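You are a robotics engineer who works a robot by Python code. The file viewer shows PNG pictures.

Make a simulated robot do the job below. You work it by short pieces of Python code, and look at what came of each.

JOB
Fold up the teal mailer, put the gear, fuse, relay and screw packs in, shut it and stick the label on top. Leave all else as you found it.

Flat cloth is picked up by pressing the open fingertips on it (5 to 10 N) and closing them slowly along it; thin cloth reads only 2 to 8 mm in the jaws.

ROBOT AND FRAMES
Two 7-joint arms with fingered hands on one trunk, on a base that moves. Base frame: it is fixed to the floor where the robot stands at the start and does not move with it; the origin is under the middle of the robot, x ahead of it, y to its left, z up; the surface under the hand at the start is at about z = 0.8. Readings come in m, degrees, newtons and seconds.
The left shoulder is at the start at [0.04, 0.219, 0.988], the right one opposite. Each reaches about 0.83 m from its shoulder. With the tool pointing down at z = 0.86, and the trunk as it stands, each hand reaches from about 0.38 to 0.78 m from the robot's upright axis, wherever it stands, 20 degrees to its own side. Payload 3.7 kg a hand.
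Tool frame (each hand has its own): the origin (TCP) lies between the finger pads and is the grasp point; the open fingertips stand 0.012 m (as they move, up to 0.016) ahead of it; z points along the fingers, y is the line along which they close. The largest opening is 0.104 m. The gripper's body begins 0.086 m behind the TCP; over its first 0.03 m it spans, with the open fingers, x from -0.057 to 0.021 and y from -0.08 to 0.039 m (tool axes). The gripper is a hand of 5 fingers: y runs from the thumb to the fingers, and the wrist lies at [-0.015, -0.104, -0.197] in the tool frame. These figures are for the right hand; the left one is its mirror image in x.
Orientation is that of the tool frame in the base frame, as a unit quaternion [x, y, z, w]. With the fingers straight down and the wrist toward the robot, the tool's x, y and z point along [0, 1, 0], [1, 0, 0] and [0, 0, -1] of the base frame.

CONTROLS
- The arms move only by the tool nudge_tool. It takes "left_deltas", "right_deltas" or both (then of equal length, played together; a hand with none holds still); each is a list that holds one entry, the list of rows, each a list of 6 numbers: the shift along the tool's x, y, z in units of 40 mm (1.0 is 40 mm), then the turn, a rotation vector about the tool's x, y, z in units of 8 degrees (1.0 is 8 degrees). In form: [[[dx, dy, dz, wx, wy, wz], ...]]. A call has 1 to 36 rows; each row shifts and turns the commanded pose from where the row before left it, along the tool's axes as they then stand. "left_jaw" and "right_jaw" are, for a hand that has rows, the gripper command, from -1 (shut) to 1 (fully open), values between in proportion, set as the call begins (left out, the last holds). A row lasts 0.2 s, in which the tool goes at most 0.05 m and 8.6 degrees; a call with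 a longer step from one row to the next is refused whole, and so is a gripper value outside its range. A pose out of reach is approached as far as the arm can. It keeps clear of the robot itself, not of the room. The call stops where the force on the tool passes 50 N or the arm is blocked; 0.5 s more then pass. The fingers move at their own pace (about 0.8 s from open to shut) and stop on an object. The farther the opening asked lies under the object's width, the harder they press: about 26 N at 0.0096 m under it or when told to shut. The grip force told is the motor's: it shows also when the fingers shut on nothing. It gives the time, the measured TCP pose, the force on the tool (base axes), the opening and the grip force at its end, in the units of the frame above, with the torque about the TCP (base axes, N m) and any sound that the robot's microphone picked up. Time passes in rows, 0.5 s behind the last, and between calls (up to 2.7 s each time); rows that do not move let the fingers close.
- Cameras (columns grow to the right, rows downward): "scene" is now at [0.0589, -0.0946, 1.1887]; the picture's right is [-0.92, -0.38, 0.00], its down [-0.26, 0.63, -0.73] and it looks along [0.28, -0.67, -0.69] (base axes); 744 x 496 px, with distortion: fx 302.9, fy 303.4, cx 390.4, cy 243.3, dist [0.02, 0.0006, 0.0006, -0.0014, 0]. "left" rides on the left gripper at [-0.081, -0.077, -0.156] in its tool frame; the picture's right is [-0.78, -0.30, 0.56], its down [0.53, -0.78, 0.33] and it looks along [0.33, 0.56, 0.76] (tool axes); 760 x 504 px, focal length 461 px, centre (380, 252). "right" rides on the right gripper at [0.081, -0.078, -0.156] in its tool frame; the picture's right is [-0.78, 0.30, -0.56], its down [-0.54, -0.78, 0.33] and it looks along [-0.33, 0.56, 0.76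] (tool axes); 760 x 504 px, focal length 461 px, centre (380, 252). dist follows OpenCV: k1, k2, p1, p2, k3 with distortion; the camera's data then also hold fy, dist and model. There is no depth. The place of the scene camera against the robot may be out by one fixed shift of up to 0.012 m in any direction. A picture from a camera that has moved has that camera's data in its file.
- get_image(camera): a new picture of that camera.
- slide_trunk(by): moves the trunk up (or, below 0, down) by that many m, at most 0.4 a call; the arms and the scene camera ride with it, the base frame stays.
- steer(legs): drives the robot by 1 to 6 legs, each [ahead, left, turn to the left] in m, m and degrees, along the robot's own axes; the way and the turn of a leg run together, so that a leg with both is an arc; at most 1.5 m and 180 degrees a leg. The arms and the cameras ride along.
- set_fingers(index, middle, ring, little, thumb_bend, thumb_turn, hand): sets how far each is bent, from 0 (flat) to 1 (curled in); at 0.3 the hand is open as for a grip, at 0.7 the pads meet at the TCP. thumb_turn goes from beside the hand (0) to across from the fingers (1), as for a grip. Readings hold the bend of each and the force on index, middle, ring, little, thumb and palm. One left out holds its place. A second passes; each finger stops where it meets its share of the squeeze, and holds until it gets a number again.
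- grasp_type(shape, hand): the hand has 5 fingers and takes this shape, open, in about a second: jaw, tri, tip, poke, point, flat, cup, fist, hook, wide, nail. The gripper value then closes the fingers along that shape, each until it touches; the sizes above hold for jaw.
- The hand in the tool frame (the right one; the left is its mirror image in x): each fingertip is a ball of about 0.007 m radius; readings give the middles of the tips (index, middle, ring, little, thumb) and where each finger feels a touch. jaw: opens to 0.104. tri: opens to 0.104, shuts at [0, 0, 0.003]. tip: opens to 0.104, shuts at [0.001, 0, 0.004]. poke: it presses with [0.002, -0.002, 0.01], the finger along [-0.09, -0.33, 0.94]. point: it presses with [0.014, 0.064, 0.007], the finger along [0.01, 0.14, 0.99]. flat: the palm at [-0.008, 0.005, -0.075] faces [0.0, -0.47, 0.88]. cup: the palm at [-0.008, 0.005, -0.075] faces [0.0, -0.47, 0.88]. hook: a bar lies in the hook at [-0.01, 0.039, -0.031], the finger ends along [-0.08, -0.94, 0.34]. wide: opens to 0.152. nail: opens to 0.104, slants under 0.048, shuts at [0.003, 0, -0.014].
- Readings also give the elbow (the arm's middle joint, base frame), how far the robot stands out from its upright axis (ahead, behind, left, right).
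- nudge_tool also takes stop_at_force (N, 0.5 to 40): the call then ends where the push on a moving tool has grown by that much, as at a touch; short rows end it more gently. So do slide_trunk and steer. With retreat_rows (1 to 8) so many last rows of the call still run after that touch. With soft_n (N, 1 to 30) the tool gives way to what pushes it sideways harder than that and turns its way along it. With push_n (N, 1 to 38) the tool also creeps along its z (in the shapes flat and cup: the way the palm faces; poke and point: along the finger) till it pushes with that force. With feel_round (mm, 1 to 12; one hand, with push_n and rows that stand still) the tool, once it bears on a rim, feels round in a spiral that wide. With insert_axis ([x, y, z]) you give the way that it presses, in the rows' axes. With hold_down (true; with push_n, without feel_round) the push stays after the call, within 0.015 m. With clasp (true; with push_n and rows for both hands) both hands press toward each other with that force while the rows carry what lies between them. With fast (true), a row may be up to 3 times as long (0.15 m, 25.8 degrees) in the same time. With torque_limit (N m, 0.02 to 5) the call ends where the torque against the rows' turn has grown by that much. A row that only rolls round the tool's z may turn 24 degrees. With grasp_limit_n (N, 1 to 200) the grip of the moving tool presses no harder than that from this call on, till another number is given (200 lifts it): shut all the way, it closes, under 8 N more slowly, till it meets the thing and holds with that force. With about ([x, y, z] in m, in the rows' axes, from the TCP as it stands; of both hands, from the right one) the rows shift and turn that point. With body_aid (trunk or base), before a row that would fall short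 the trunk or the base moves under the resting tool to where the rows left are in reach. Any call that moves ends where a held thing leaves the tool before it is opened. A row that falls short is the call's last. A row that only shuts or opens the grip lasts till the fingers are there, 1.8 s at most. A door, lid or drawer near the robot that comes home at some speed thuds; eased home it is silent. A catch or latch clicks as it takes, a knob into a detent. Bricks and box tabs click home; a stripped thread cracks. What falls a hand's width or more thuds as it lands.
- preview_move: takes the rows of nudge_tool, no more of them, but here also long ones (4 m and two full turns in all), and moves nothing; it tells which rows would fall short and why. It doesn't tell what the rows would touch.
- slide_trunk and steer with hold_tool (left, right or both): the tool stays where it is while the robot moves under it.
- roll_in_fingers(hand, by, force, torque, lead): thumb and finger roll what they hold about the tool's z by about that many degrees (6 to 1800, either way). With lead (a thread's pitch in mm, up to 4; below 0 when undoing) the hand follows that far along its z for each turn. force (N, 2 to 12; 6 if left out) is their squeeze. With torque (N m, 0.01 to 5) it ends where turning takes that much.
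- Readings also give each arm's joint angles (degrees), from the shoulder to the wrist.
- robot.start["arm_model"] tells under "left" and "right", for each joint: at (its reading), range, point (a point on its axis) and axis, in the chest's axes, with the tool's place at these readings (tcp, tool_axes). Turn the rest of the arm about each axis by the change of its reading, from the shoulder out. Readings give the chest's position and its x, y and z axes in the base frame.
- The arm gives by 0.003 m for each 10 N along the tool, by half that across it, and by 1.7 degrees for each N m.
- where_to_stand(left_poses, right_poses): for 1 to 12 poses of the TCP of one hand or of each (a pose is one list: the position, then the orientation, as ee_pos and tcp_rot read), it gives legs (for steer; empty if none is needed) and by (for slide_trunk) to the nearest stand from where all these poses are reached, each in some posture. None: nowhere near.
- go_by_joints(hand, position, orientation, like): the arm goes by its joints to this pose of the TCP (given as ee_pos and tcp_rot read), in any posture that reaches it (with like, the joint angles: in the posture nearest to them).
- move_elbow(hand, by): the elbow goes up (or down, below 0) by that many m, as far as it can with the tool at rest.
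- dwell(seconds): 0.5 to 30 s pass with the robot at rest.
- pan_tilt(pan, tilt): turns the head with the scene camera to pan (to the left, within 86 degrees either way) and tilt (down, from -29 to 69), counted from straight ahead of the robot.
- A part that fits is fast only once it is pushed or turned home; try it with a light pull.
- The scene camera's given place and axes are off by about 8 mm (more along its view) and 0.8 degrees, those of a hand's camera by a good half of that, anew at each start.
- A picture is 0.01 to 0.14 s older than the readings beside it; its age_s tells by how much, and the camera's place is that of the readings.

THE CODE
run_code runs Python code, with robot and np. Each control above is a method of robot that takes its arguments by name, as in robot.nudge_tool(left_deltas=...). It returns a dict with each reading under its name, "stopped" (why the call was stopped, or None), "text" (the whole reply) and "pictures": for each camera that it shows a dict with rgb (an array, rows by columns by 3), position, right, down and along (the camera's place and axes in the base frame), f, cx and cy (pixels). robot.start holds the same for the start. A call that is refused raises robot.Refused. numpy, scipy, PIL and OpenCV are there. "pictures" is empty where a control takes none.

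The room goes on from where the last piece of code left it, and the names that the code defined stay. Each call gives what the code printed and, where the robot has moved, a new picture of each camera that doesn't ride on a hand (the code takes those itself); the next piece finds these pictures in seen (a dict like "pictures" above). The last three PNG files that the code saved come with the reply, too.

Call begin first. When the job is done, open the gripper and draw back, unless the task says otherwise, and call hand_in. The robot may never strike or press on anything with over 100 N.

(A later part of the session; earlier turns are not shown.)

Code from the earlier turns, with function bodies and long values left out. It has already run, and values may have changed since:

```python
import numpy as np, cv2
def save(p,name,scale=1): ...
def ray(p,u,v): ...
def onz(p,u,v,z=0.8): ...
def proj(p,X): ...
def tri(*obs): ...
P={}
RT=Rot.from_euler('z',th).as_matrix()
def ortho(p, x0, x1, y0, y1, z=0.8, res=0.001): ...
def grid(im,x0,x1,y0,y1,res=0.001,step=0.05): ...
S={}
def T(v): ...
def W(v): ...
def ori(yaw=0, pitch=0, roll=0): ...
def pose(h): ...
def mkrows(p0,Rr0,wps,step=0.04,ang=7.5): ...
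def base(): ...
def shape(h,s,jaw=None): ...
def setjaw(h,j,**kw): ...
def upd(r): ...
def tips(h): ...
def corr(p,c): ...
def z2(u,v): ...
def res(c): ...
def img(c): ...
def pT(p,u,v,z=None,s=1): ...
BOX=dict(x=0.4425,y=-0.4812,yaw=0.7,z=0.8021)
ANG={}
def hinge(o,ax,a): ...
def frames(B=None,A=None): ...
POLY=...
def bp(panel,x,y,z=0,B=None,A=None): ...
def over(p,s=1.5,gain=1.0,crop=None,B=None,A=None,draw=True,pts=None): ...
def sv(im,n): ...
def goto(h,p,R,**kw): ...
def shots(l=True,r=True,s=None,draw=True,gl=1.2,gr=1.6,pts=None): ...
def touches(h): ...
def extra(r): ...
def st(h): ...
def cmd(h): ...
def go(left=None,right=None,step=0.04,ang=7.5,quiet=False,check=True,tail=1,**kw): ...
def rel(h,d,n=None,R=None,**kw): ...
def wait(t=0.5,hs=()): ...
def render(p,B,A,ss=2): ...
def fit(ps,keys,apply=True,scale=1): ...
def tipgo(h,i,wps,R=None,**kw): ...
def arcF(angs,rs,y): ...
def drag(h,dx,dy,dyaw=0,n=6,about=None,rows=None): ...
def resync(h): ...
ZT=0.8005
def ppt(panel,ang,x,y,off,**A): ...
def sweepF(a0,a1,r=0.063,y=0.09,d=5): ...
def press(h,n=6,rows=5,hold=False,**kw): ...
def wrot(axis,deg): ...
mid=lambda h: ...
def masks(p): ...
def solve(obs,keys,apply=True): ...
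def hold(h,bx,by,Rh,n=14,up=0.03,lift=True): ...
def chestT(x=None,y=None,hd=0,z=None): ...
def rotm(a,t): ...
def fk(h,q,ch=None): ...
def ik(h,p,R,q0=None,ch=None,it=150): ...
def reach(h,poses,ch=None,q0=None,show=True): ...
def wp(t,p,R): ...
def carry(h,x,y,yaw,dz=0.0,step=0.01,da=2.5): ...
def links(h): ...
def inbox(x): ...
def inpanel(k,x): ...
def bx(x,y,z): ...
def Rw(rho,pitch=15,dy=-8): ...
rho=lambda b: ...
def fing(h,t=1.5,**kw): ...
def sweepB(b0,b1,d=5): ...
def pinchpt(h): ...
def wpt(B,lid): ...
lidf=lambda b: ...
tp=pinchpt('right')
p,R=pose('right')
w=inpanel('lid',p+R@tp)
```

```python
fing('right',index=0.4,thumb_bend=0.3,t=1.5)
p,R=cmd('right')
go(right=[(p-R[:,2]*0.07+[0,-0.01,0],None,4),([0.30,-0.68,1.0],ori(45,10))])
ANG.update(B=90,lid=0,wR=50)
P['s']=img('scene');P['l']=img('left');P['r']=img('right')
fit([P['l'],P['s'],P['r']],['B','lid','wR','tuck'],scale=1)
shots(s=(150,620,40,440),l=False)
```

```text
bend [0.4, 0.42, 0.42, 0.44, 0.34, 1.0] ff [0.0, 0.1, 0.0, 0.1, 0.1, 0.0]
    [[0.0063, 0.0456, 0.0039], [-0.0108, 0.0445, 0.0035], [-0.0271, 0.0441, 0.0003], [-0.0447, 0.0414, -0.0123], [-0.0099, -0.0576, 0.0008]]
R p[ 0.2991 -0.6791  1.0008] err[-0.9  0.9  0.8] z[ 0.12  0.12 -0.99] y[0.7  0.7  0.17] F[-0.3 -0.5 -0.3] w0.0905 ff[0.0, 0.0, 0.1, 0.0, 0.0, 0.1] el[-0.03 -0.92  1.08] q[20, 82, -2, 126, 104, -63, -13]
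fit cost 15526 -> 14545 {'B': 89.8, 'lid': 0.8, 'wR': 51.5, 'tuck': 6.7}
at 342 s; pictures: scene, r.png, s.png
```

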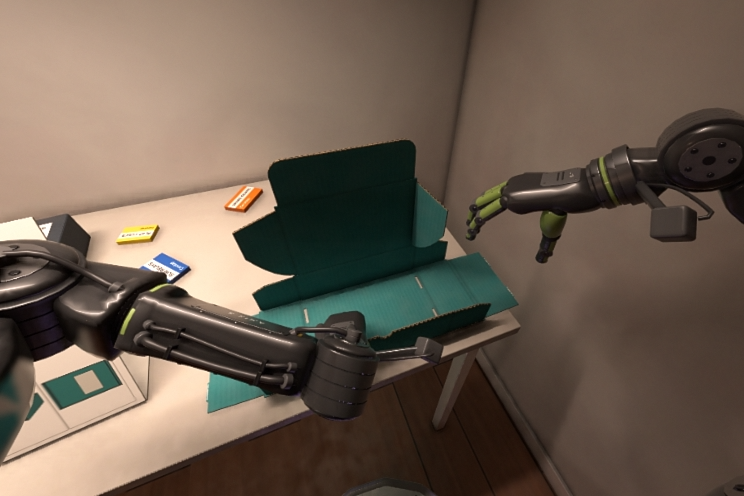

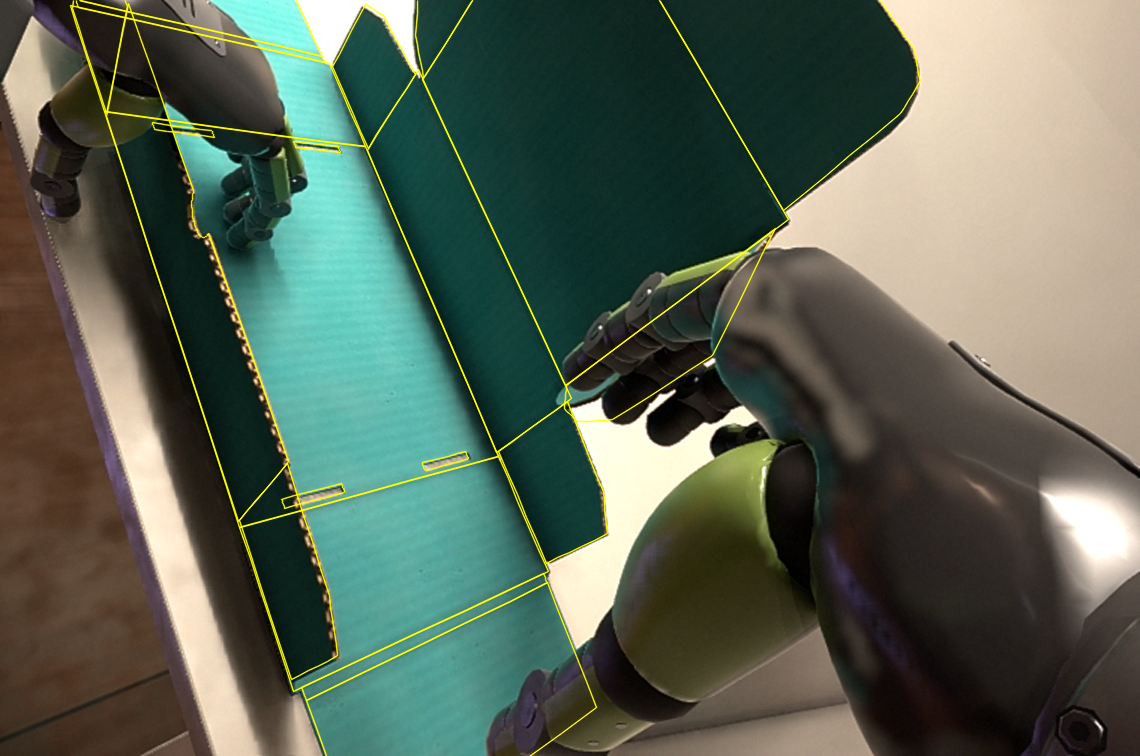

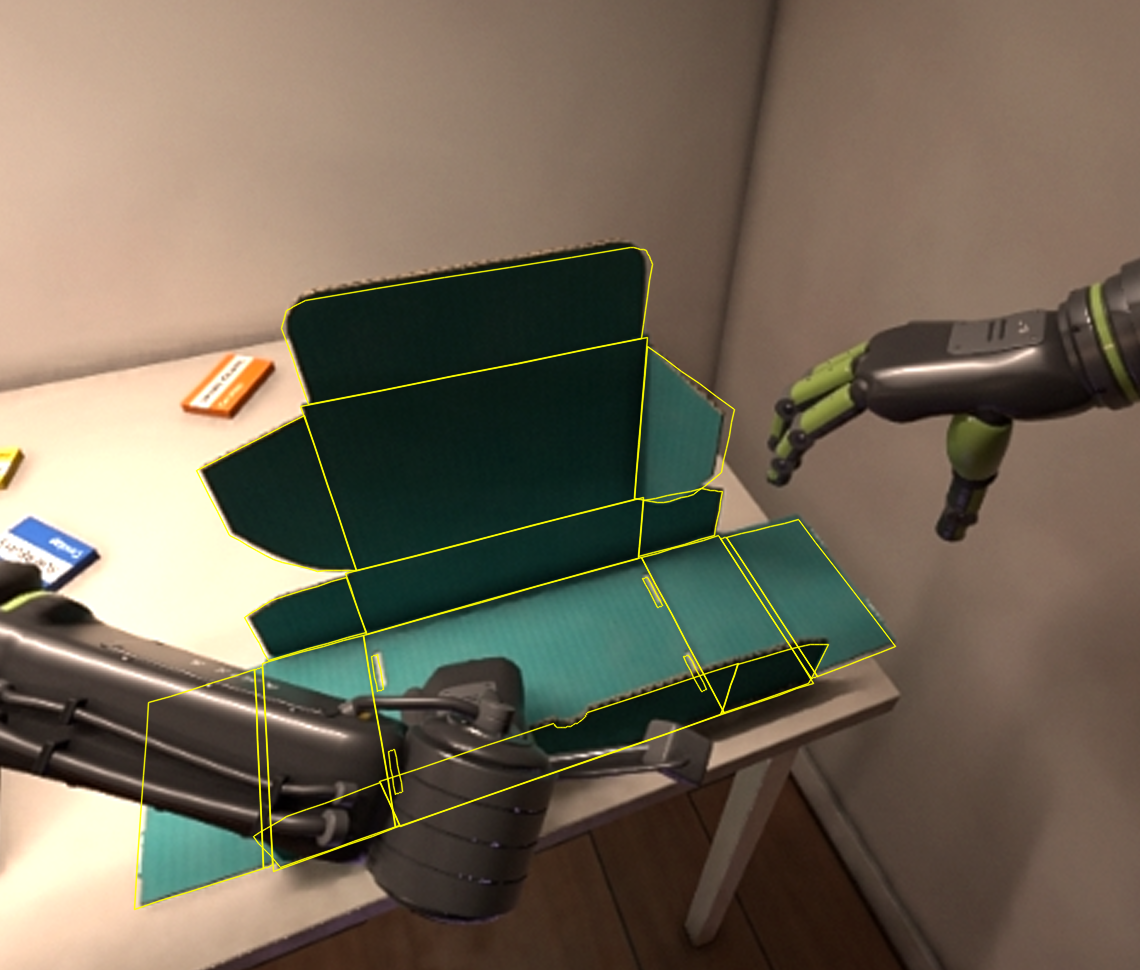

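```python
ANG.update(B=90,lid=0,tuck=2,wR=54,F=88)
def twolink(a,b,l1,l2,bulge):
    d=np.linalg.norm(b-a);u=(b-a)/d;d=min(d,l1+l2-1e-4);x=(l1*l1-l2*l2+d*d)/(2*d);hh=np.sqrt(max(l1*l1-x*x,0))
    v=bulge-u*(bulge@u);v/=np.linalg.norm(v);return a+u*x+v*hh
def handsph(h,ft=None):
    sx=1 if h=='right' else -1
    ft=np.array(S[h+'_fingertips'] if ft is None else ft,float)*[sx,1,1];out=[]
    def cap(a,b,r1,r2,n,name):
        for t in np.linspace(0,1,n): out.append((a+(b-a)*t,r1+(r2-r1)*t,name))
    M=[np.array(x) for x in([.009,.029,-.072],[-.011,.031,-.074],[-.029,.027,-.075],[-.046,.02,-.078])]
    for i in range(4):
        l=(.043,.04) if i<3 else (.036,.032)
        d=ft[i]-M[i];bl=np.array([0,d[2],-d[1]])
        k=twolink(M[i],ft[i],*l,bl);cap(M[i],k,.010,.009,5,'f%d'%i);cap(k,ft[i],.009,.007,6,'f%d'%i)
    tb=np.array([.002,-.022,-.102]);k=twolink(tb,ft[4],.05,.062,np.array([0,-1.,0.2]));cap(tb,k,.016,.013,5,'thenar')
    d=ft[4]-k;k2=twolink(k,ft[4],.037,.027,np.array([0,-d[2],d[1]]));cap(k,k2,.011,.0095,4,'th');cap(k2,ft[4],.0095,.007,4,'th')
    for x,x2 in((.006,-.002),(-.012,-.012),(-.028,-.02),(-.043,-.028)):
        cap(np.array([x,.023,-.083]),np.array([x2,-.045,-.14]),.014,.018,7,'palm')
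    cap(np.array([-.015,-.068,-.152]),np.array([-.015,-.104,-.197]),.03,.032,3,'flange')
    out.append((np.array([-.015,-.137,-.241]),.058,'wrist'))
    out.append((np.array([.086,-.086,-.167]),.022,'cam'));cap(np.array([.02,-.09,-.18]),np.array([.086,-.09,-.175]),.008,.008,5,'cam')
    return np.array([o[0] for o in out])*[sx,1,1],np.array([o[1] for o in out]),[o[2] for o in out]
def polydist(pl,q):
    pl=np.array(pl);a=pl;b=np.roll(pl,-1,0);xy=q[:,None,:2];ab=b-a
    t=np.clip(((xy-a)*ab).sum(2)/(ab*ab).sum(1),0,1);d=np.linalg.norm(xy-(a+t[...,None]*ab),axis=2).min(1)
    cr=((a[:,1]>xy[...,1])!=(b[:,1]>xy[...,1]))&(xy[...,0]<(b[:,0]-a[:,0])*(xy[...,1]-a[:,1])/(b[:,1]-a[:,1]+1e-12)+a[:,0])
    d[cr.sum(1)%2==1]=0;return np.hypot(d,q[:,2])
def clear(h,p,R,A=None,B=None,ft=None,thr=0.006,other=None):
    c,r,nm=handsph(h,ft);X=p+c@R.T;AA=dict(ANG);AA.update(A or {});F=frames(B,AA);res={}
    for k,pl in POLY.items():
        if k.startswith('slot'): continue
        M=F[k];d=polydist(pl,(X-M[:3,3])@M[:3,:3])-r-0.001
        for n in set(nm):
            m=min(d[i] for i in range(len(nm)) if nm[i]==n)
            if m<thr: res[n+'/'+k]=int(round(m*1000))
    on=(X[:,0]>0.235)&(X[:,1]>-0.76);d=X[:,2]-r-ZT
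    if on.any() and d[on].min()<thr: res['table:'+nm[np.where(on)[0][d[on].argmin()]]]=int(d[on].min()*1000)
    if (X[:,1]-r).min()<-0.975: res['ROOMWALL']=round(float((X[:,1]-r).min()),3)
    o='left' if h=='right' else 'right'
    po,Ro=other if other is not None else pose(o)
    c2,r2,n2=handsph(o);D=np.linalg.norm(X[:,None]-(po+c2@Ro.T)[None],axis=2)-r[:,None]-r2[None]
    if D.min()<0.015: i,j=np.unravel_index(D.argmin(),D.shape);res['OTHER:'+nm[i]+'/'+n2[j]]=int(D.min()*1000)
    return res
def drawhand(im,p,h,s):
    c,r,_=handsph(h);pp,R=pose(h);X=(pp+c@R.T)@RT.T;uv=(proj(p,X)+.5)*s-.5;dz=(X-p['position'])@p['along']
    for u,rr,d in zip(uv,r,dz):
        if d>0.06: cv2.circle(im,tuple(np.round(u).astype(int)),int(rr/d*p['f']*s),(255,0,255),1,cv2.LINE_AA)
    return im
im=over(P['s'],s=2,gain=1.3,draw=False);drawhand(im,P['s'],'right',2);drawhand(im,P['s'],'left',2);sv(im,'s.png')
im=over(P['r'],s=2,gain=1.5,draw=False);drawhand(im,P['r'],'left',2);drawhand(im,P['r'],'right',2);sv(im,'r.png')
```

```text
at 342 s; pictures: s.png, r.png
```

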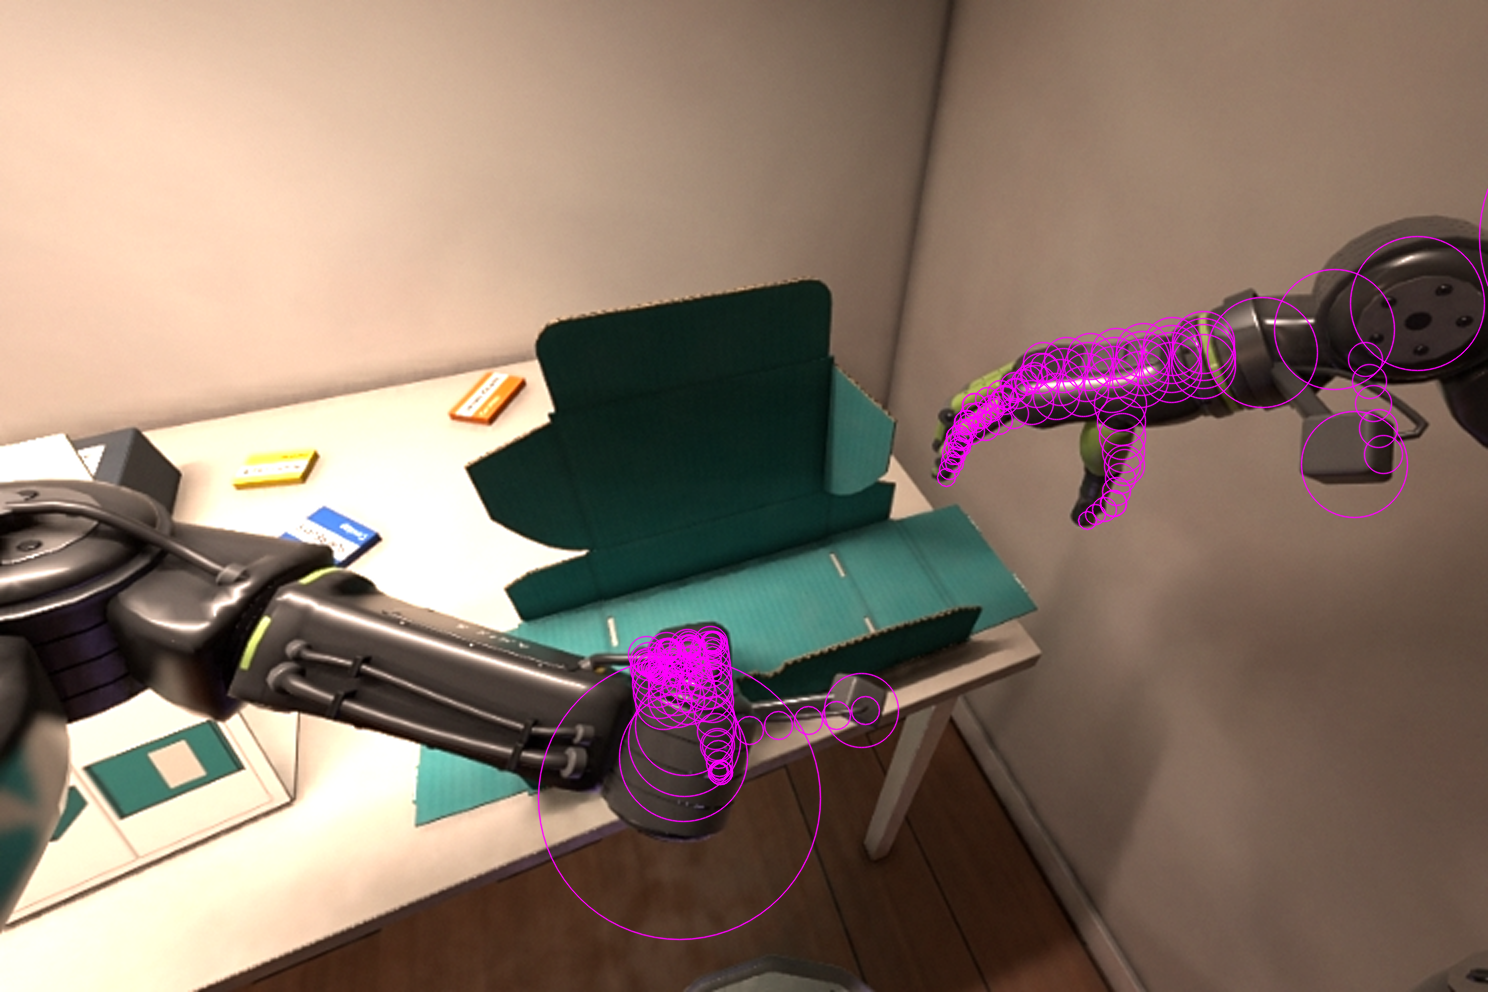

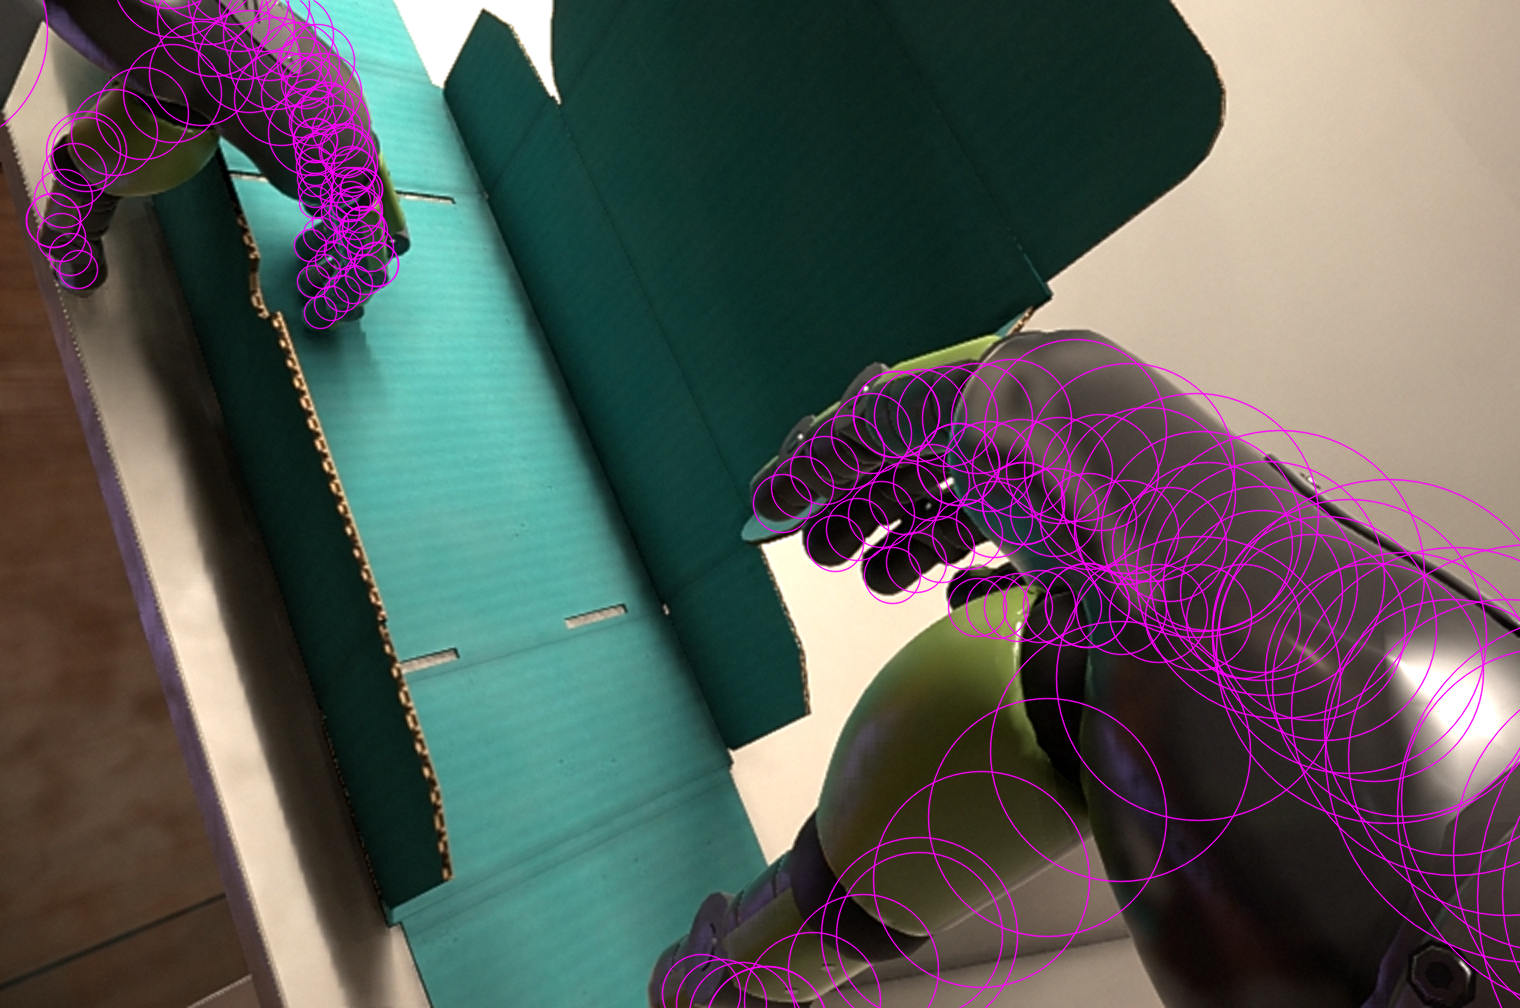

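```python
def handsph(h,ft=None):
    sx=1 if h=='right' else -1
    ft=np.array(S[h+'_fingertips'] if ft is None else ft,float)*[sx,1,1];out=[]
    def cap(a,b,r1,r2,n,name):
        for t in np.linspace(0,1,n): out.append((a+(b-a)*t,r1+(r2-r1)*t,name))
    M=[np.array(x) for x in([.009,.031,-.071],[-.011,.034,-.073],[-.029,.029,-.075],[-.046,.02,-.078])]
    for i in range(4):
        l=[(.043,.04),(.046,.043),(.044,.041),(.036,.034)][i]
        d=ft[i]-M[i];bl=np.array([0,d[2],-d[1]])
        k=twolink(M[i],ft[i],*l,bl);cap(M[i],k,.010,.009,5,'f%d'%i);cap(k,ft[i],.009,.007,6,'f%d'%i)
    tb=np.array([.002,-.02,-.097]);k=twolink(tb,ft[4],.048,.058,np.array([0,-1.,0.2]));cap(tb,k,.018,.014,5,'thenar')
    d=ft[4]-k;k2=twolink(k,ft[4],.035,.026,np.array([0,-d[2],d[1]]));cap(k,k2,.011,.0095,4,'th');cap(k2,ft[4],.0095,.007,4,'th')
    for x,x2 in((.007,-.002),(-.012,-.012),(-.028,-.02),(-.043,-.028)):
        cap(np.array([x,.024,-.08]),np.array([x2,-.04,-.135]),.014,.016,7,'palm')
    cap(np.array([-.015,-.062,-.145]),np.array([-.015,-.08,-.168]),.027,.027,2,'flange')
    out.append((np.array([-.015,-.104,-.197]),.048,'wrist'))
    out.append((np.array([.084,-.083,-.163]),.021,'cam'));cap(np.array([.02,-.08,-.165]),np.array([.084,-.088,-.17]),.008,.008,5,'cam')
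    return np.array([o[0] for o in out])*[sx,1,1],np.array([o[1] for o in out]),[o[2] for o in out]
goto('right',[0.36,-0.68,0.98],ori(60,10),quiet=True)
shape('right','point');wait(2);print(S['right_fingertips']);st('right');st('left')
def earpath(h,ear,angs,yaws,pitches,lever=0.058,height=0.04,off=0.0085):
    sy=1 if ear[2]=='L' else -1;sx=1 if ear[1]=='B' else -1;out=[]
    for a,y,pt in zip(angs,yaws,pitches):
        out.append((ppt(ear,a,sx*(.082+height),sy*(.122+lever),-off),ori(BOX['yaw']-sy*y,pt),a))
    return out
def check(h,path,key,ti=0,show=True,clip=None):
    t=np.array(S[h+'_fingertips'][ti]) if isinstance(ti,int) else ti;q=None
    for p,R,a in path:
        P_=p-R@t;q,e,pts=ik(h,P_,R,q)
        A=a if isinstance(a,dict) else {key:max(a,0) if clip is None else max(a,clip)}
        print(a,'ik%.3f'%e,np.round(q).astype(int),'el',np.round(pts[3],2),clear(h,P_,R,A))
angs=np.array([-15,0,30,60,90,110,130])
pa=earpath('right','eBR',angs,np.interp(angs,[0,60,130],[85,80,68]),np.interp(angs,[0,60,130],[12,22,35]))
check('right',pa,'eBR')
```

```text
[[0.0137, 0.0632, -0.0003], [-0.01, -0.0067, -0.057], [-0.0249, -0.0097, -0.0629], [-0.037, -0.01, -0.0669], [0.018, 0.0313, -0.0281]]
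R p[ 0.3588 -0.6802  0.9814] err[-1.2 -0.2  1.4] z[ 0.08  0.15 -0.99] y[0.49 0.85 0.17] F[-0.5 -0.4 -0.7] w0.0001 ff[0.1, 0.0, 0.0, 0.0, 0.0, 0.0] el[ 0.06 -0.89  1.02] q[43, 62, -20, 107, 102, -80, -32]
L p[ 0.2929 -0.4398  0.8147] z[ 0.01  0.   -1.  ] y[ 0.99 -0.14  0.01] F[ 0.9 -0.4 21.6] w0.0663 ff[0.0, 21.2, 0.0, 0.1, 0.1, 0.0] el[ 0.32 -0.16  1.09] q[85, 10, -109, 124, 41, -93, 117]
     touch [(1, array([0.0113, 0.0417, 0.0123]), array([ 0.3359, -0.4344,  0.8028]))]
-15 ik0.000 [ 65  31 -37  30  94 -98 -98] el [ 0.21 -0.78  1.02] {}
0 ik0.000 [ 61  34 -35  39  96 -98 -94] el [ 0.19 -0.79  1.  ] {'f0/eBR': 0}
30 ik0.000 [ 50  41 -30  53 102 -95 -88] el [ 0.15 -0.82  0.97] {'f0/eBR': 0}
60 ik0.000 [ 39  44 -25  65 108 -89 -84] el [ 0.11 -0.83  0.95] {'f0/eBR': 1}
90 ik0.000 [ 28  46 -20  76 112 -80 -80] el [ 0.07 -0.83  0.93] {'f0/eBR': 0}
110 ik0.000 [ 23  45 -18  81 113 -74 -79] el [ 0.05 -0.83  0.92] {'f0/eBR': 1}
130 ik0.000 [ 19  42 -16  84 114 -68 -78] el [ 0.04 -0.82  0.9 ] {'f0/eBR': 1}
at 347 s; pictures: scene
```

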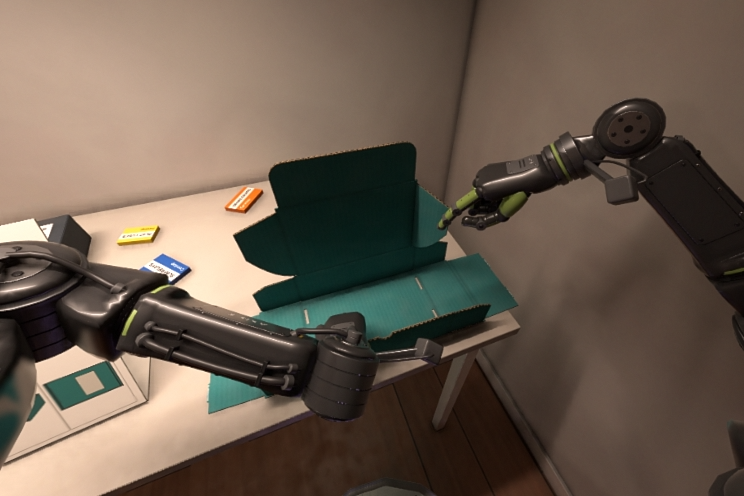

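```python
print(inbox(tips('right')[0]))
def run(h,path,ti=0,**kw): return tipgo(h,ti,[(p,R,1) for p,R,a in path],**kw)
def eB(angs): 
    angs=np.array(angs,float);return earpath('right','eBR',angs,np.interp(angs,[0,60,130],[85,80,68]),np.interp(angs,[0,60,130],[12,22,35]))
p0,R0_,_=eB([-15])[0]
tipgo('right',0,[(bx(0.0,-0.195,0.17),ori(72,8)),(bx(0.10,-0.195,0.13),R0_),(p0,R0_,4)]);links('right')
run('right',eB(np.arange(-10,91,5)));links('right')
ANG['eBR']=90
P['la']=img('left');P['ra']=img('right');sv(over(P['ra'],gain=1.6),'a.png')
run('right',eB(np.arange(95,131,5)));links('right')
ANG['eBR']=130
shots(s=(150,620,40,440),l=False)
```

```text
[ 0.008  -0.1321  0.1905]
R p[ 0.4831 -0.7237  0.8281] err[-0.9  1.9 -0.6] z[ 0.02  0.21 -0.98] y[0.08 0.97 0.21] F[-0.7 -0.6 -0.4] w0.0001 ff[0.1, 0.0, 0.1, 0.0, 0.0, 0.0] el[ 0.21 -0.78  1.01] q[63, 31, -34, 34, 92, -98, -96]
     tip [ 0.4746 -0.661   0.8416]
    right elbow [ 0.204 -0.78   1.008] wrist [ 0.484 -0.867  1.   ]
R p[ 0.3938 -0.6799  0.8157] err[ 0.8 -4.5  3.1] z[ 0.12  0.46 -0.88] y[0.24 0.85 0.47] F[  1.3 -12.6   3.9] w0.0001 ff[14.8, 0.0, 0.0, 0.1, 0.1, 0.0] el[ 0.07 -0.84  0.93] q[28, 45, -18, 77, 112, -81, -79]
     touch [(0, array([0.027 , 0.0657, 0.0025]), array([ 0.3839, -0.6158,  0.8447]))]
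     tip [ 0.3865 -0.6202  0.8463]
    right elbow [ 0.067 -0.834  0.927] wrist [ 0.359 -0.86   0.942]
R p[ 0.4062 -0.6362  0.8076] err[ 1.5 -1.2  2.3] z[ 0.21  0.54 -0.82] y[0.31 0.76 0.58] F[ 4.9 -5.3  2.8] w0.0961 ff[0.0, 0.0, 0.1, 0.1, 7.2, 0.0] el[ 0.05 -0.82  0.9 ] q[22, 42, -16, 82, 113, -70, -78]
     touch [(4, array([ 0.0235,  0.0076, -0.0255]), array([ 0.3814, -0.6354,  0.833 ]))]
     tip [ 0.4128 -0.583   0.8445]
    right elbow [ 0.054 -0.818  0.904] wrist [ 0.347 -0.826  0.913]
at 358 s; pictures: scene, a.png, r.png, s.png
```

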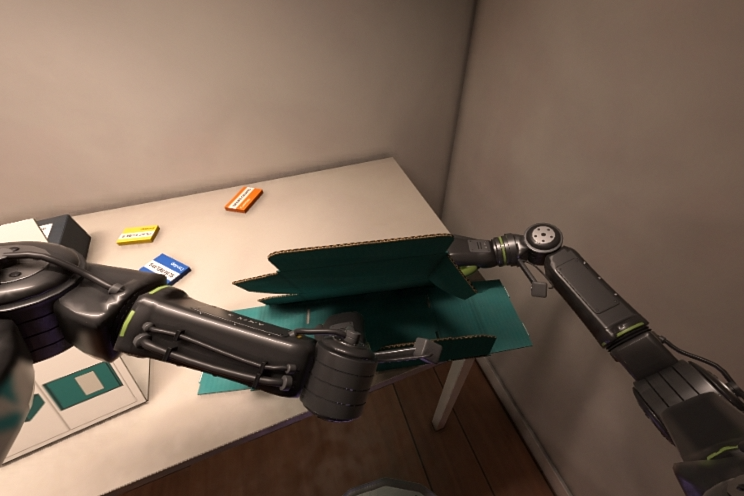

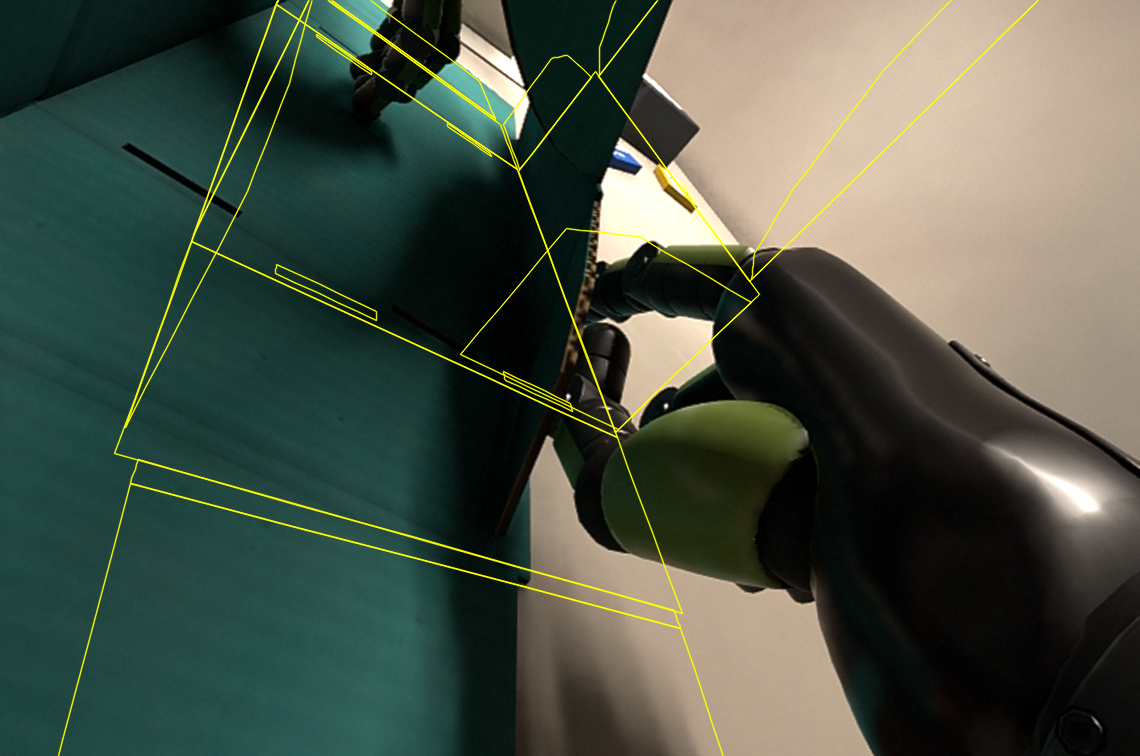

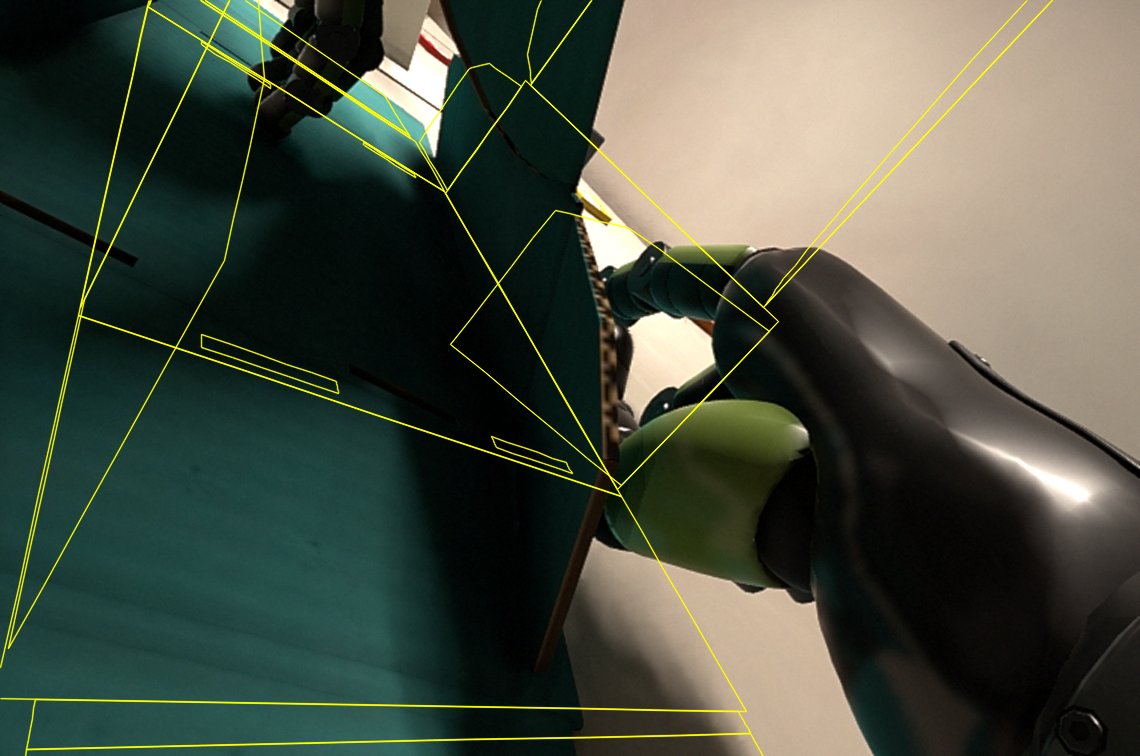

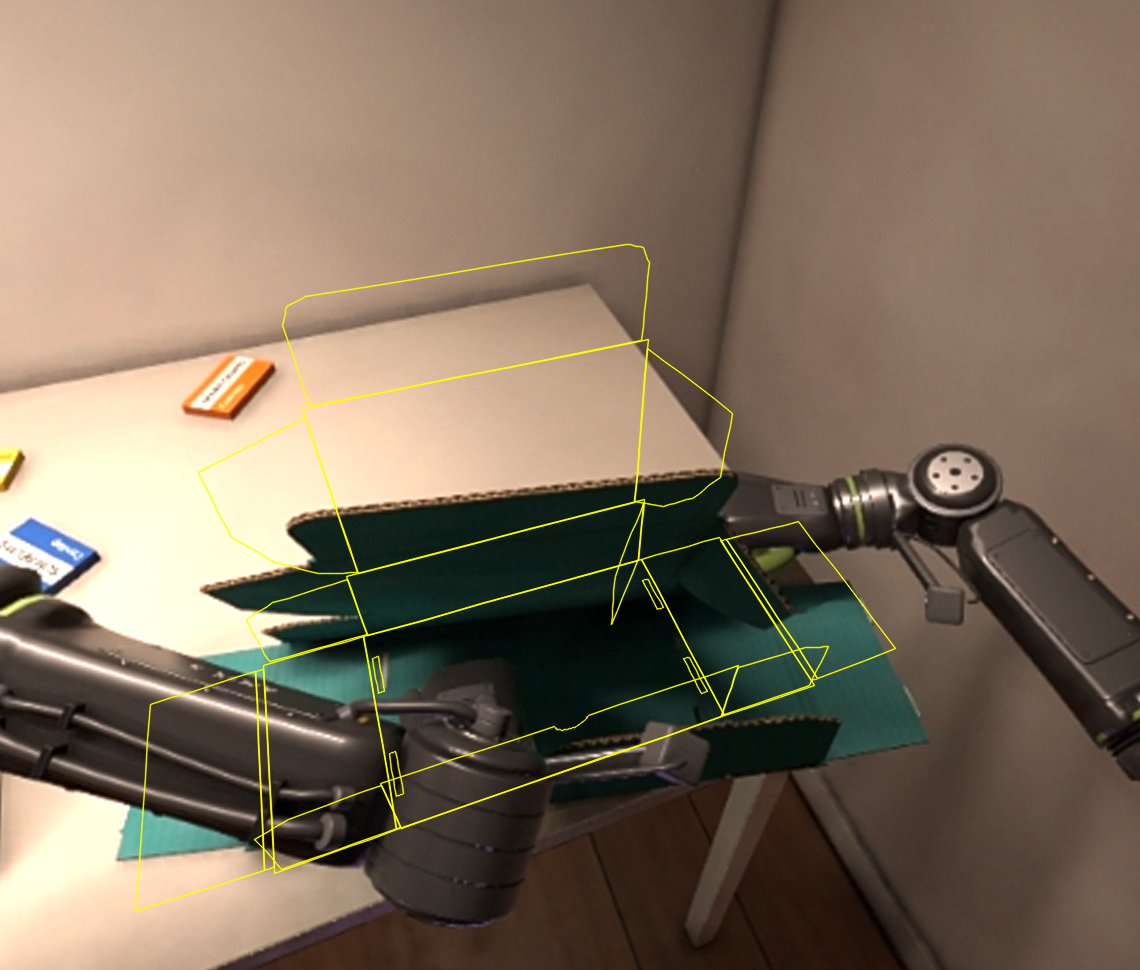

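```python
tipgo('right',0,[([0.44,-0.62,0.845],ori(70,30),3),([0.46,-0.68,0.85],ori(65,15),4),([0.44,-0.72,0.90],ori(55,5),4)]);links('right');st('left')
P['s']=img('scene');P['l']=img('left');P['r']=img('right')
BOX.update(yaw=-14,x=0.355,y=-0.495);ANG.update(B=90,eBR=0)
fit([P['l'],P['s'],P['r']],['x','y','yaw','B'],scale=2)
fit([P['l'],P['s'],P['r']],['x','y','yaw','B','lid','eBR','wR'],scale=1)
shots(s=(150,620,40,440))
```

```text
R p[ 0.4142 -0.7775  0.8946] err[-0.9  2.4  0.3] z[ 0.04  0.07 -1.  ] y[0.58 0.81 0.08] F[0.3 0.1 0. ] w0.0961 ff[0.0, 0.0, 0.0, 0.0, 0.1, 0.1] el[ 0.08 -0.88  1.  ] q[43, 58, -26, 83, 96, -81, -50]
     tip [ 0.4395 -0.7177  0.9002]
    right elbow [ 0.075 -0.878  1.005] wrist [ 0.357 -0.884  1.086]
L p[ 0.2932 -0.4398  0.8133] z[ 0.01 -0.   -1.  ] y[ 0.99 -0.13  0.01] F[ 2.5  2.1 20.2] w0.0609 ff[9.1, 10.9, 0.1, 0.0, 0.6, 0.0] el[ 0.32 -0.15  1.09] q[85, 10, -109, 124, 40, -93, 117]
     touch [(0, array([-0.0105,  0.045 ,  0.0108]), array([ 0.3365, -0.4563,  0.8028])), (1, array([0.0092, 0.0398, 0.0101]), array([ 0.334 , -0.4361,  0.8034])), (4, array([-0.009 , -0.0232, -0.0657]), array([ 0.2686, -0.4455,  0.8789]))]
fit cost 55423 -> 16378 {'x': 0.3456, 'y': -0.4822, 'yaw': -11.7, 'B': 92.9}
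fit cost 16378 -> 15289 {'x': 0.3459, 'y': -0.4823, 'yaw': -11.6, 'B': 93.1, 'lid': -0.9, 'eBR': 8.6, 'wR': 59.3}
at 360 s; pictures: scene, l.png, r.png, s.png
```

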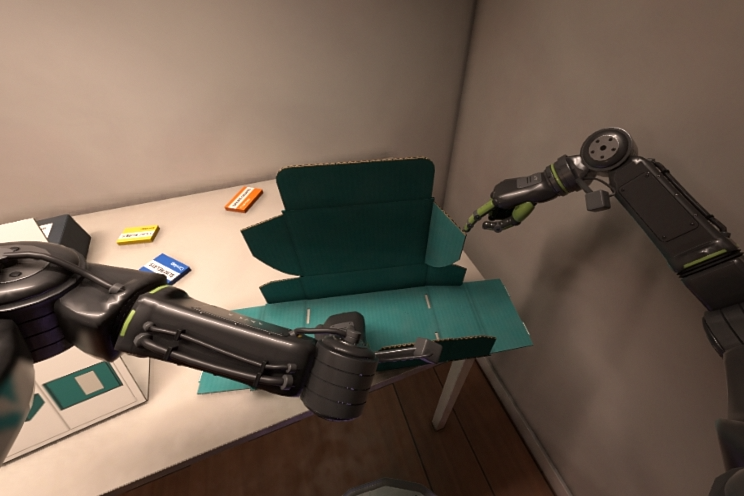

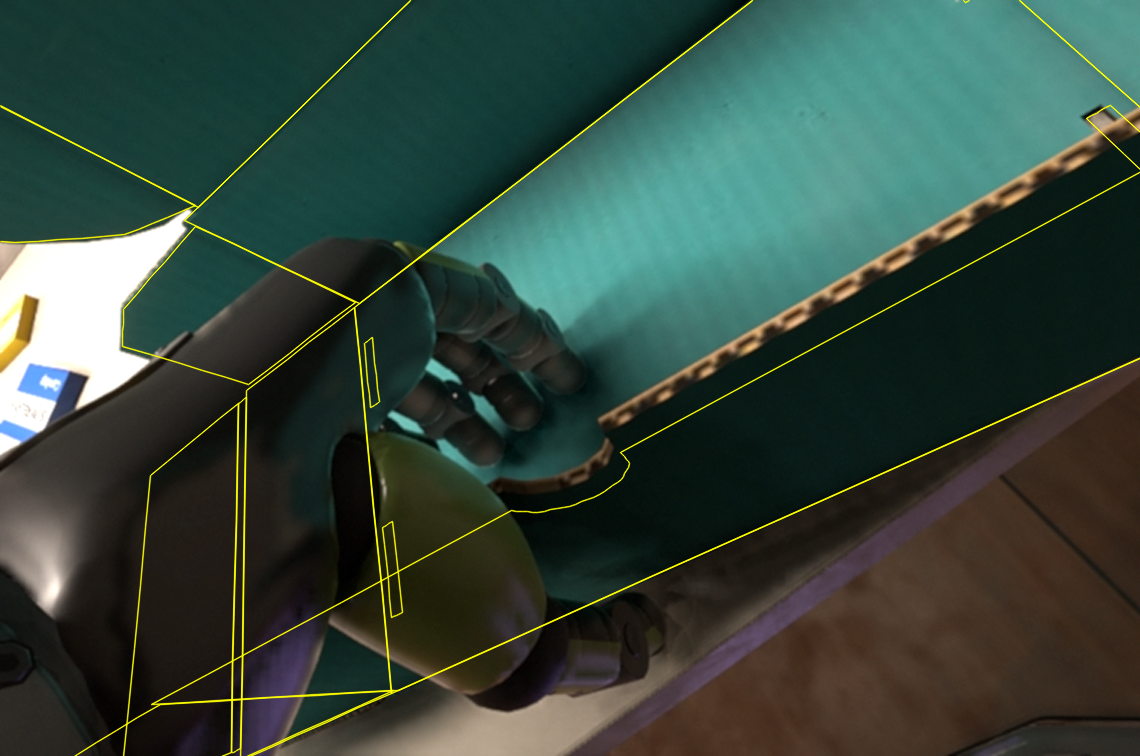

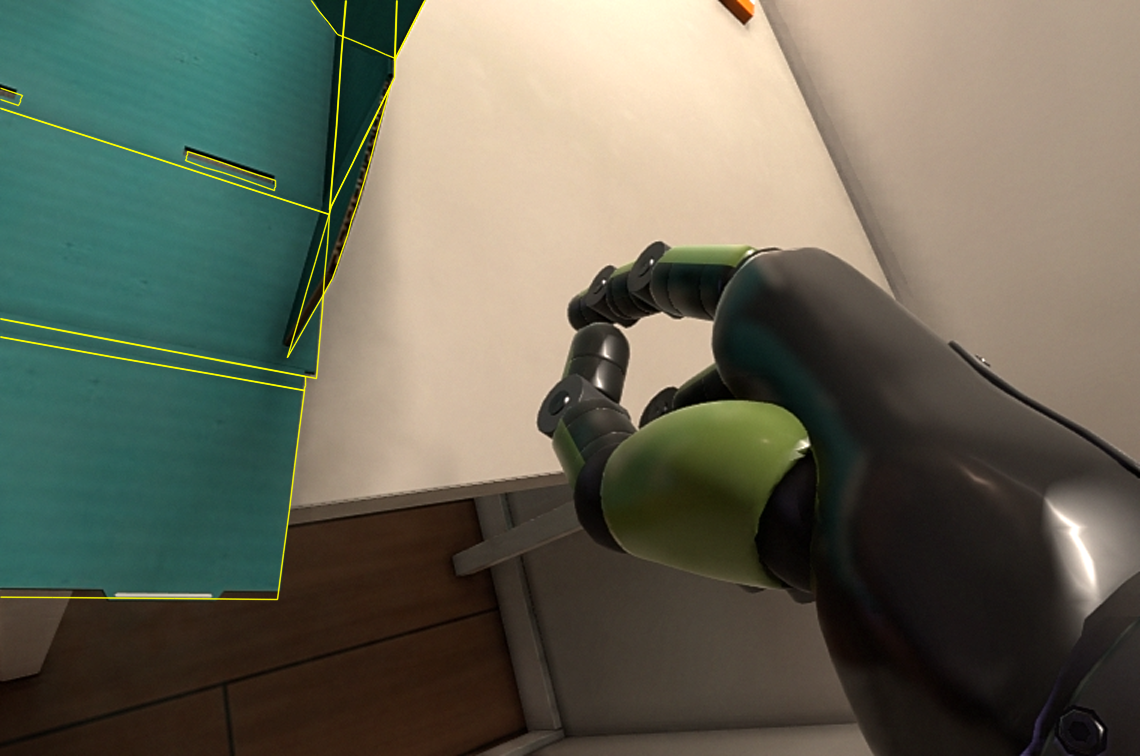

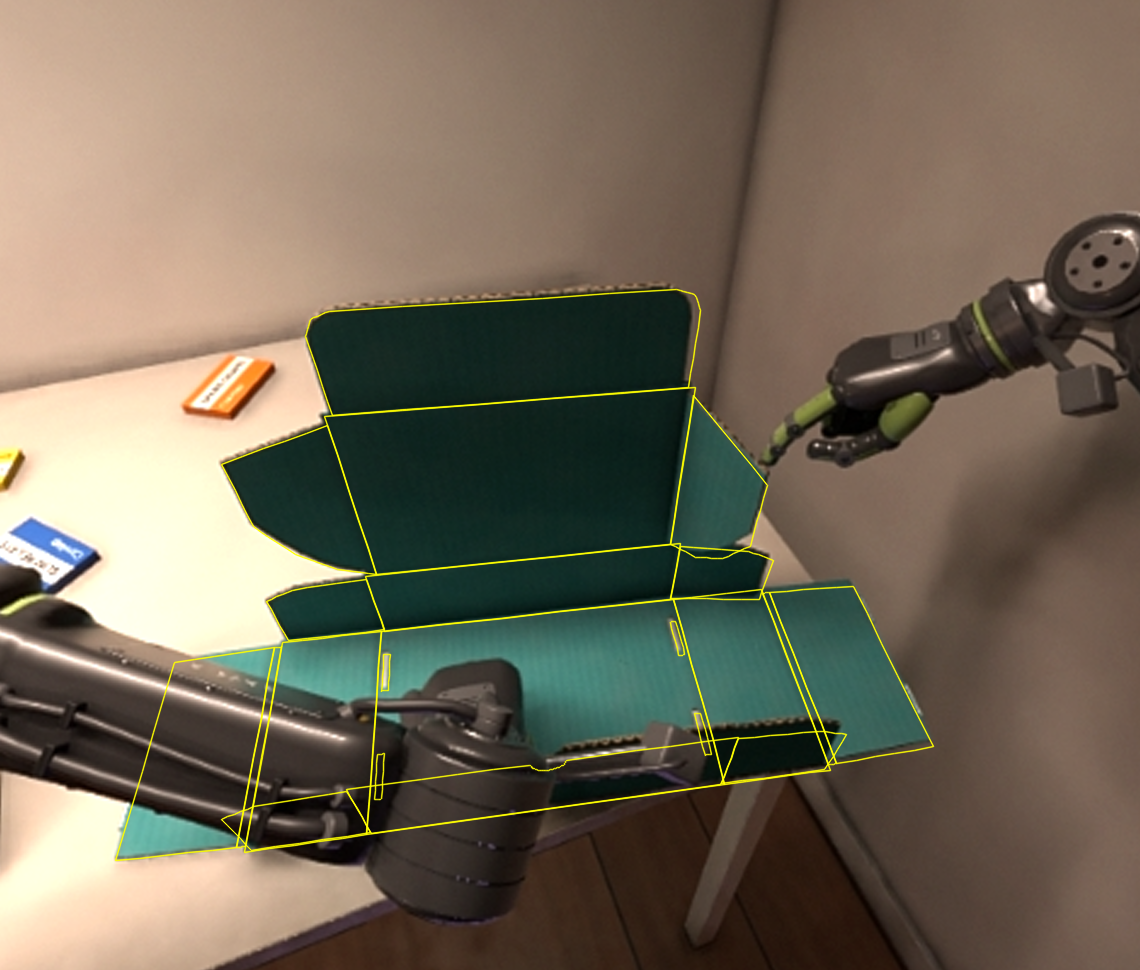

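```python
ANG.update(B=92,lid=0,eBR=8,wR=56,F=88)
rel('left',[0.0,0,0.10],n=4,quiet=True);resync('left')
Rl=ori(BOX['yaw'],-1)
tl=np.array(S['left_fingertips'][1])
for xx in(0.06,0.065,0.07):
    P_=bx(xx,0.005,0.009)-Rl@tl;print(xx,clear('left',P_,Rl,{'B':90}),clear('left',P_,Rl,{'B':82}))
reach('left',[(P_,Rl)])
def eB(angs,hh=0.014): 
    angs=np.array(angs,float);return earpath('right','eBR',angs,np.interp(angs,[0,60,130],[88,82,70]),np.interp(angs,[0,60,130],[0,8,14]),height=hh,lever=0.06)
ANG['B']=84
check('right',eB([-15,0,30,60,90,110,130]),'eBR')
```

```text
0.06 {'f2/base': 3, 'th/base': 2, 'f0/base': 0, 'f1/base': 1, 'f2/B': 0, 'f0/B': 0, 'f1/B': -8, 'table:f0': 2} {'f2/base': 3, 'th/base': 2, 'f0/base': 0, 'f1/base': 1, 'f1/B': -1, 'table:f0': 2}
0.065 {'f2/base': 3, 'th/base': 2, 'f0/base': 0, 'f1/base': 1, 'f2/B': -5, 'f0/B': -5, 'f1/B': -8, 'f1/lid': 6, 'table:f0': 2} {'f2/base': 3, 'th/base': 2, 'f0/base': 0, 'f1/base': 1, 'f2/B': 2, 'f0/B': 2, 'f1/B': -6, 'table:f0': 2}
0.07 {'f2/base': 3, 'th/base': 2, 'f0/base': 0, 'f1/base': 1, 'f2/B': -10, 'f0/B': -10, 'f3/B': 3, 'f1/B': -9, 'f2/lid': 5, 'f1/lid': 2, 'table:f0': 2} {'f2/base': 3, 'th/base': 2, 'f0/base': 0, 'f1/base': 1, 'f2/B': -3, 'f0/B': -3, 'f1/B': -9, 'table:f0': 2}
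   l err0.000 [  86    7 -105  103   46  -80  100] el [ 0.32 -0.18  1.09] wr [ 0.28 -0.46  1.01]
-15.0 ik0.000 [ 45  49 -34  74  93 -87 -71] el [ 0.11 -0.85  0.98] {}
0.0 ik0.000 [ 43  51 -33  78  94 -86 -70] el [ 0.1  -0.86  0.98] {'f0/eBR': -4}
30.0 ik0.000 [ 33  57 -28  88 100 -80 -66] el [ 0.05 -0.87  0.97] {'f0/eBR': -1}
60.0 ik0.000 [ 23  61 -24  97 103 -72 -63] el [ 0.02 -0.88  0.98] {'f0/eBR': 0}
90.0 ik0.000 [ 17  63 -22 106 102 -62 -55] el [ 0.   -0.89  0.98] {'f0/eBR': 1}
110.0 ik0.000 [ 15  63 -23 109  98 -57 -49] el [-0.   -0.89  0.97] {'f0/eBR': 1}
130.0 ik0.000 [ 15  61 -24 111  94 -52 -44] el [ 0.   -0.88  0.96] {'f0/eBR': 1}
at 362 s; pictures: scene
```

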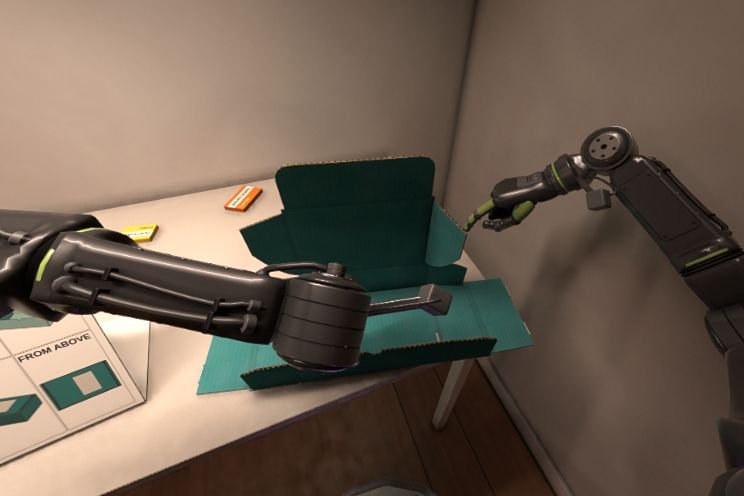

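```python
ANG['B']=92
tipgo('left',1,[(bx(0.045,0.005,0.11),Rl),(bx(0.045,0.005,0.04),Rl,3),(bx(0.045,0.005,0.012),Rl,3)],quiet=True)
press('left',20,6,insert_axis=list(Rl.T@[0,0,-1.]))
print(inbox(tips('left')[1]))
d=bx(0.063,0.005,0)-tips('left')[1];d[2]=0
p,R=pose('left');go(left=(p+d,R,4),push_n=20);print(inbox(tips('left')[1]))
P['s']=img('scene');P['l']=img('left');P['r']=img('right')
ANG.update(B=85)
fit([P['l'],P['s'],P['r']],['x','y','yaw','B'],scale=1)
shots(s=(150,620,40,440),r=False)
```

```text
L p[ 0.3519 -0.4885  0.8141] z[ 0.   -0.01 -1.  ] y[ 0.98 -0.2   0.  ] F[-2.8  3.7 21. ] w0.066 ff[7.7, 9.0, 0.0, 0.0, 3.7, 0.0] el[ 0.32 -0.18  1.09] q[85, 7, -105, 108, 43, -83, 104]
     touch [(0, array([-0.0108,  0.0429,  0.0123]), array([ 0.3918, -0.5076,  0.802 ])), (1, array([0.0094, 0.0383, 0.0109]), array([ 0.3913, -0.4869,  0.8033])), (4, array([-0.0041, -0.0471,  0.0111]), array([ 0.3049, -0.4833,  0.8028]))]
[0.0474 0.006  0.009 ]
L p[ 0.3648 -0.4942  0.8146] z[ 0. -0. -1.] y[ 0.98 -0.2   0.  ] F[-6.9  2.9 20.6] w0.0682 ff[0.8, 16.4, 0.1, 0.1, 2.5, 0.0] el[ 0.32 -0.18  1.08] q[85, 6, -105, 105, 43, -81, 101]
     touch [(0, array([-0.0096,  0.0461,  0.0125]), array([ 0.4081, -0.5129,  0.8022])), (1, array([0.0103, 0.0364, 0.0109]), array([ 0.4025, -0.4914,  0.8037])), (4, array([-0.0039, -0.0475,  0.0102]), array([ 0.3175, -0.4886,  0.8044]))]
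[0.059  0.0029 0.0088]
fit cost 22064 -> 9522 {'x': 0.3555, 'y': -0.4867, 'yaw': -11.4, 'B': 91.1}
at 367 s; pictures: scene, l.png, s.png
```

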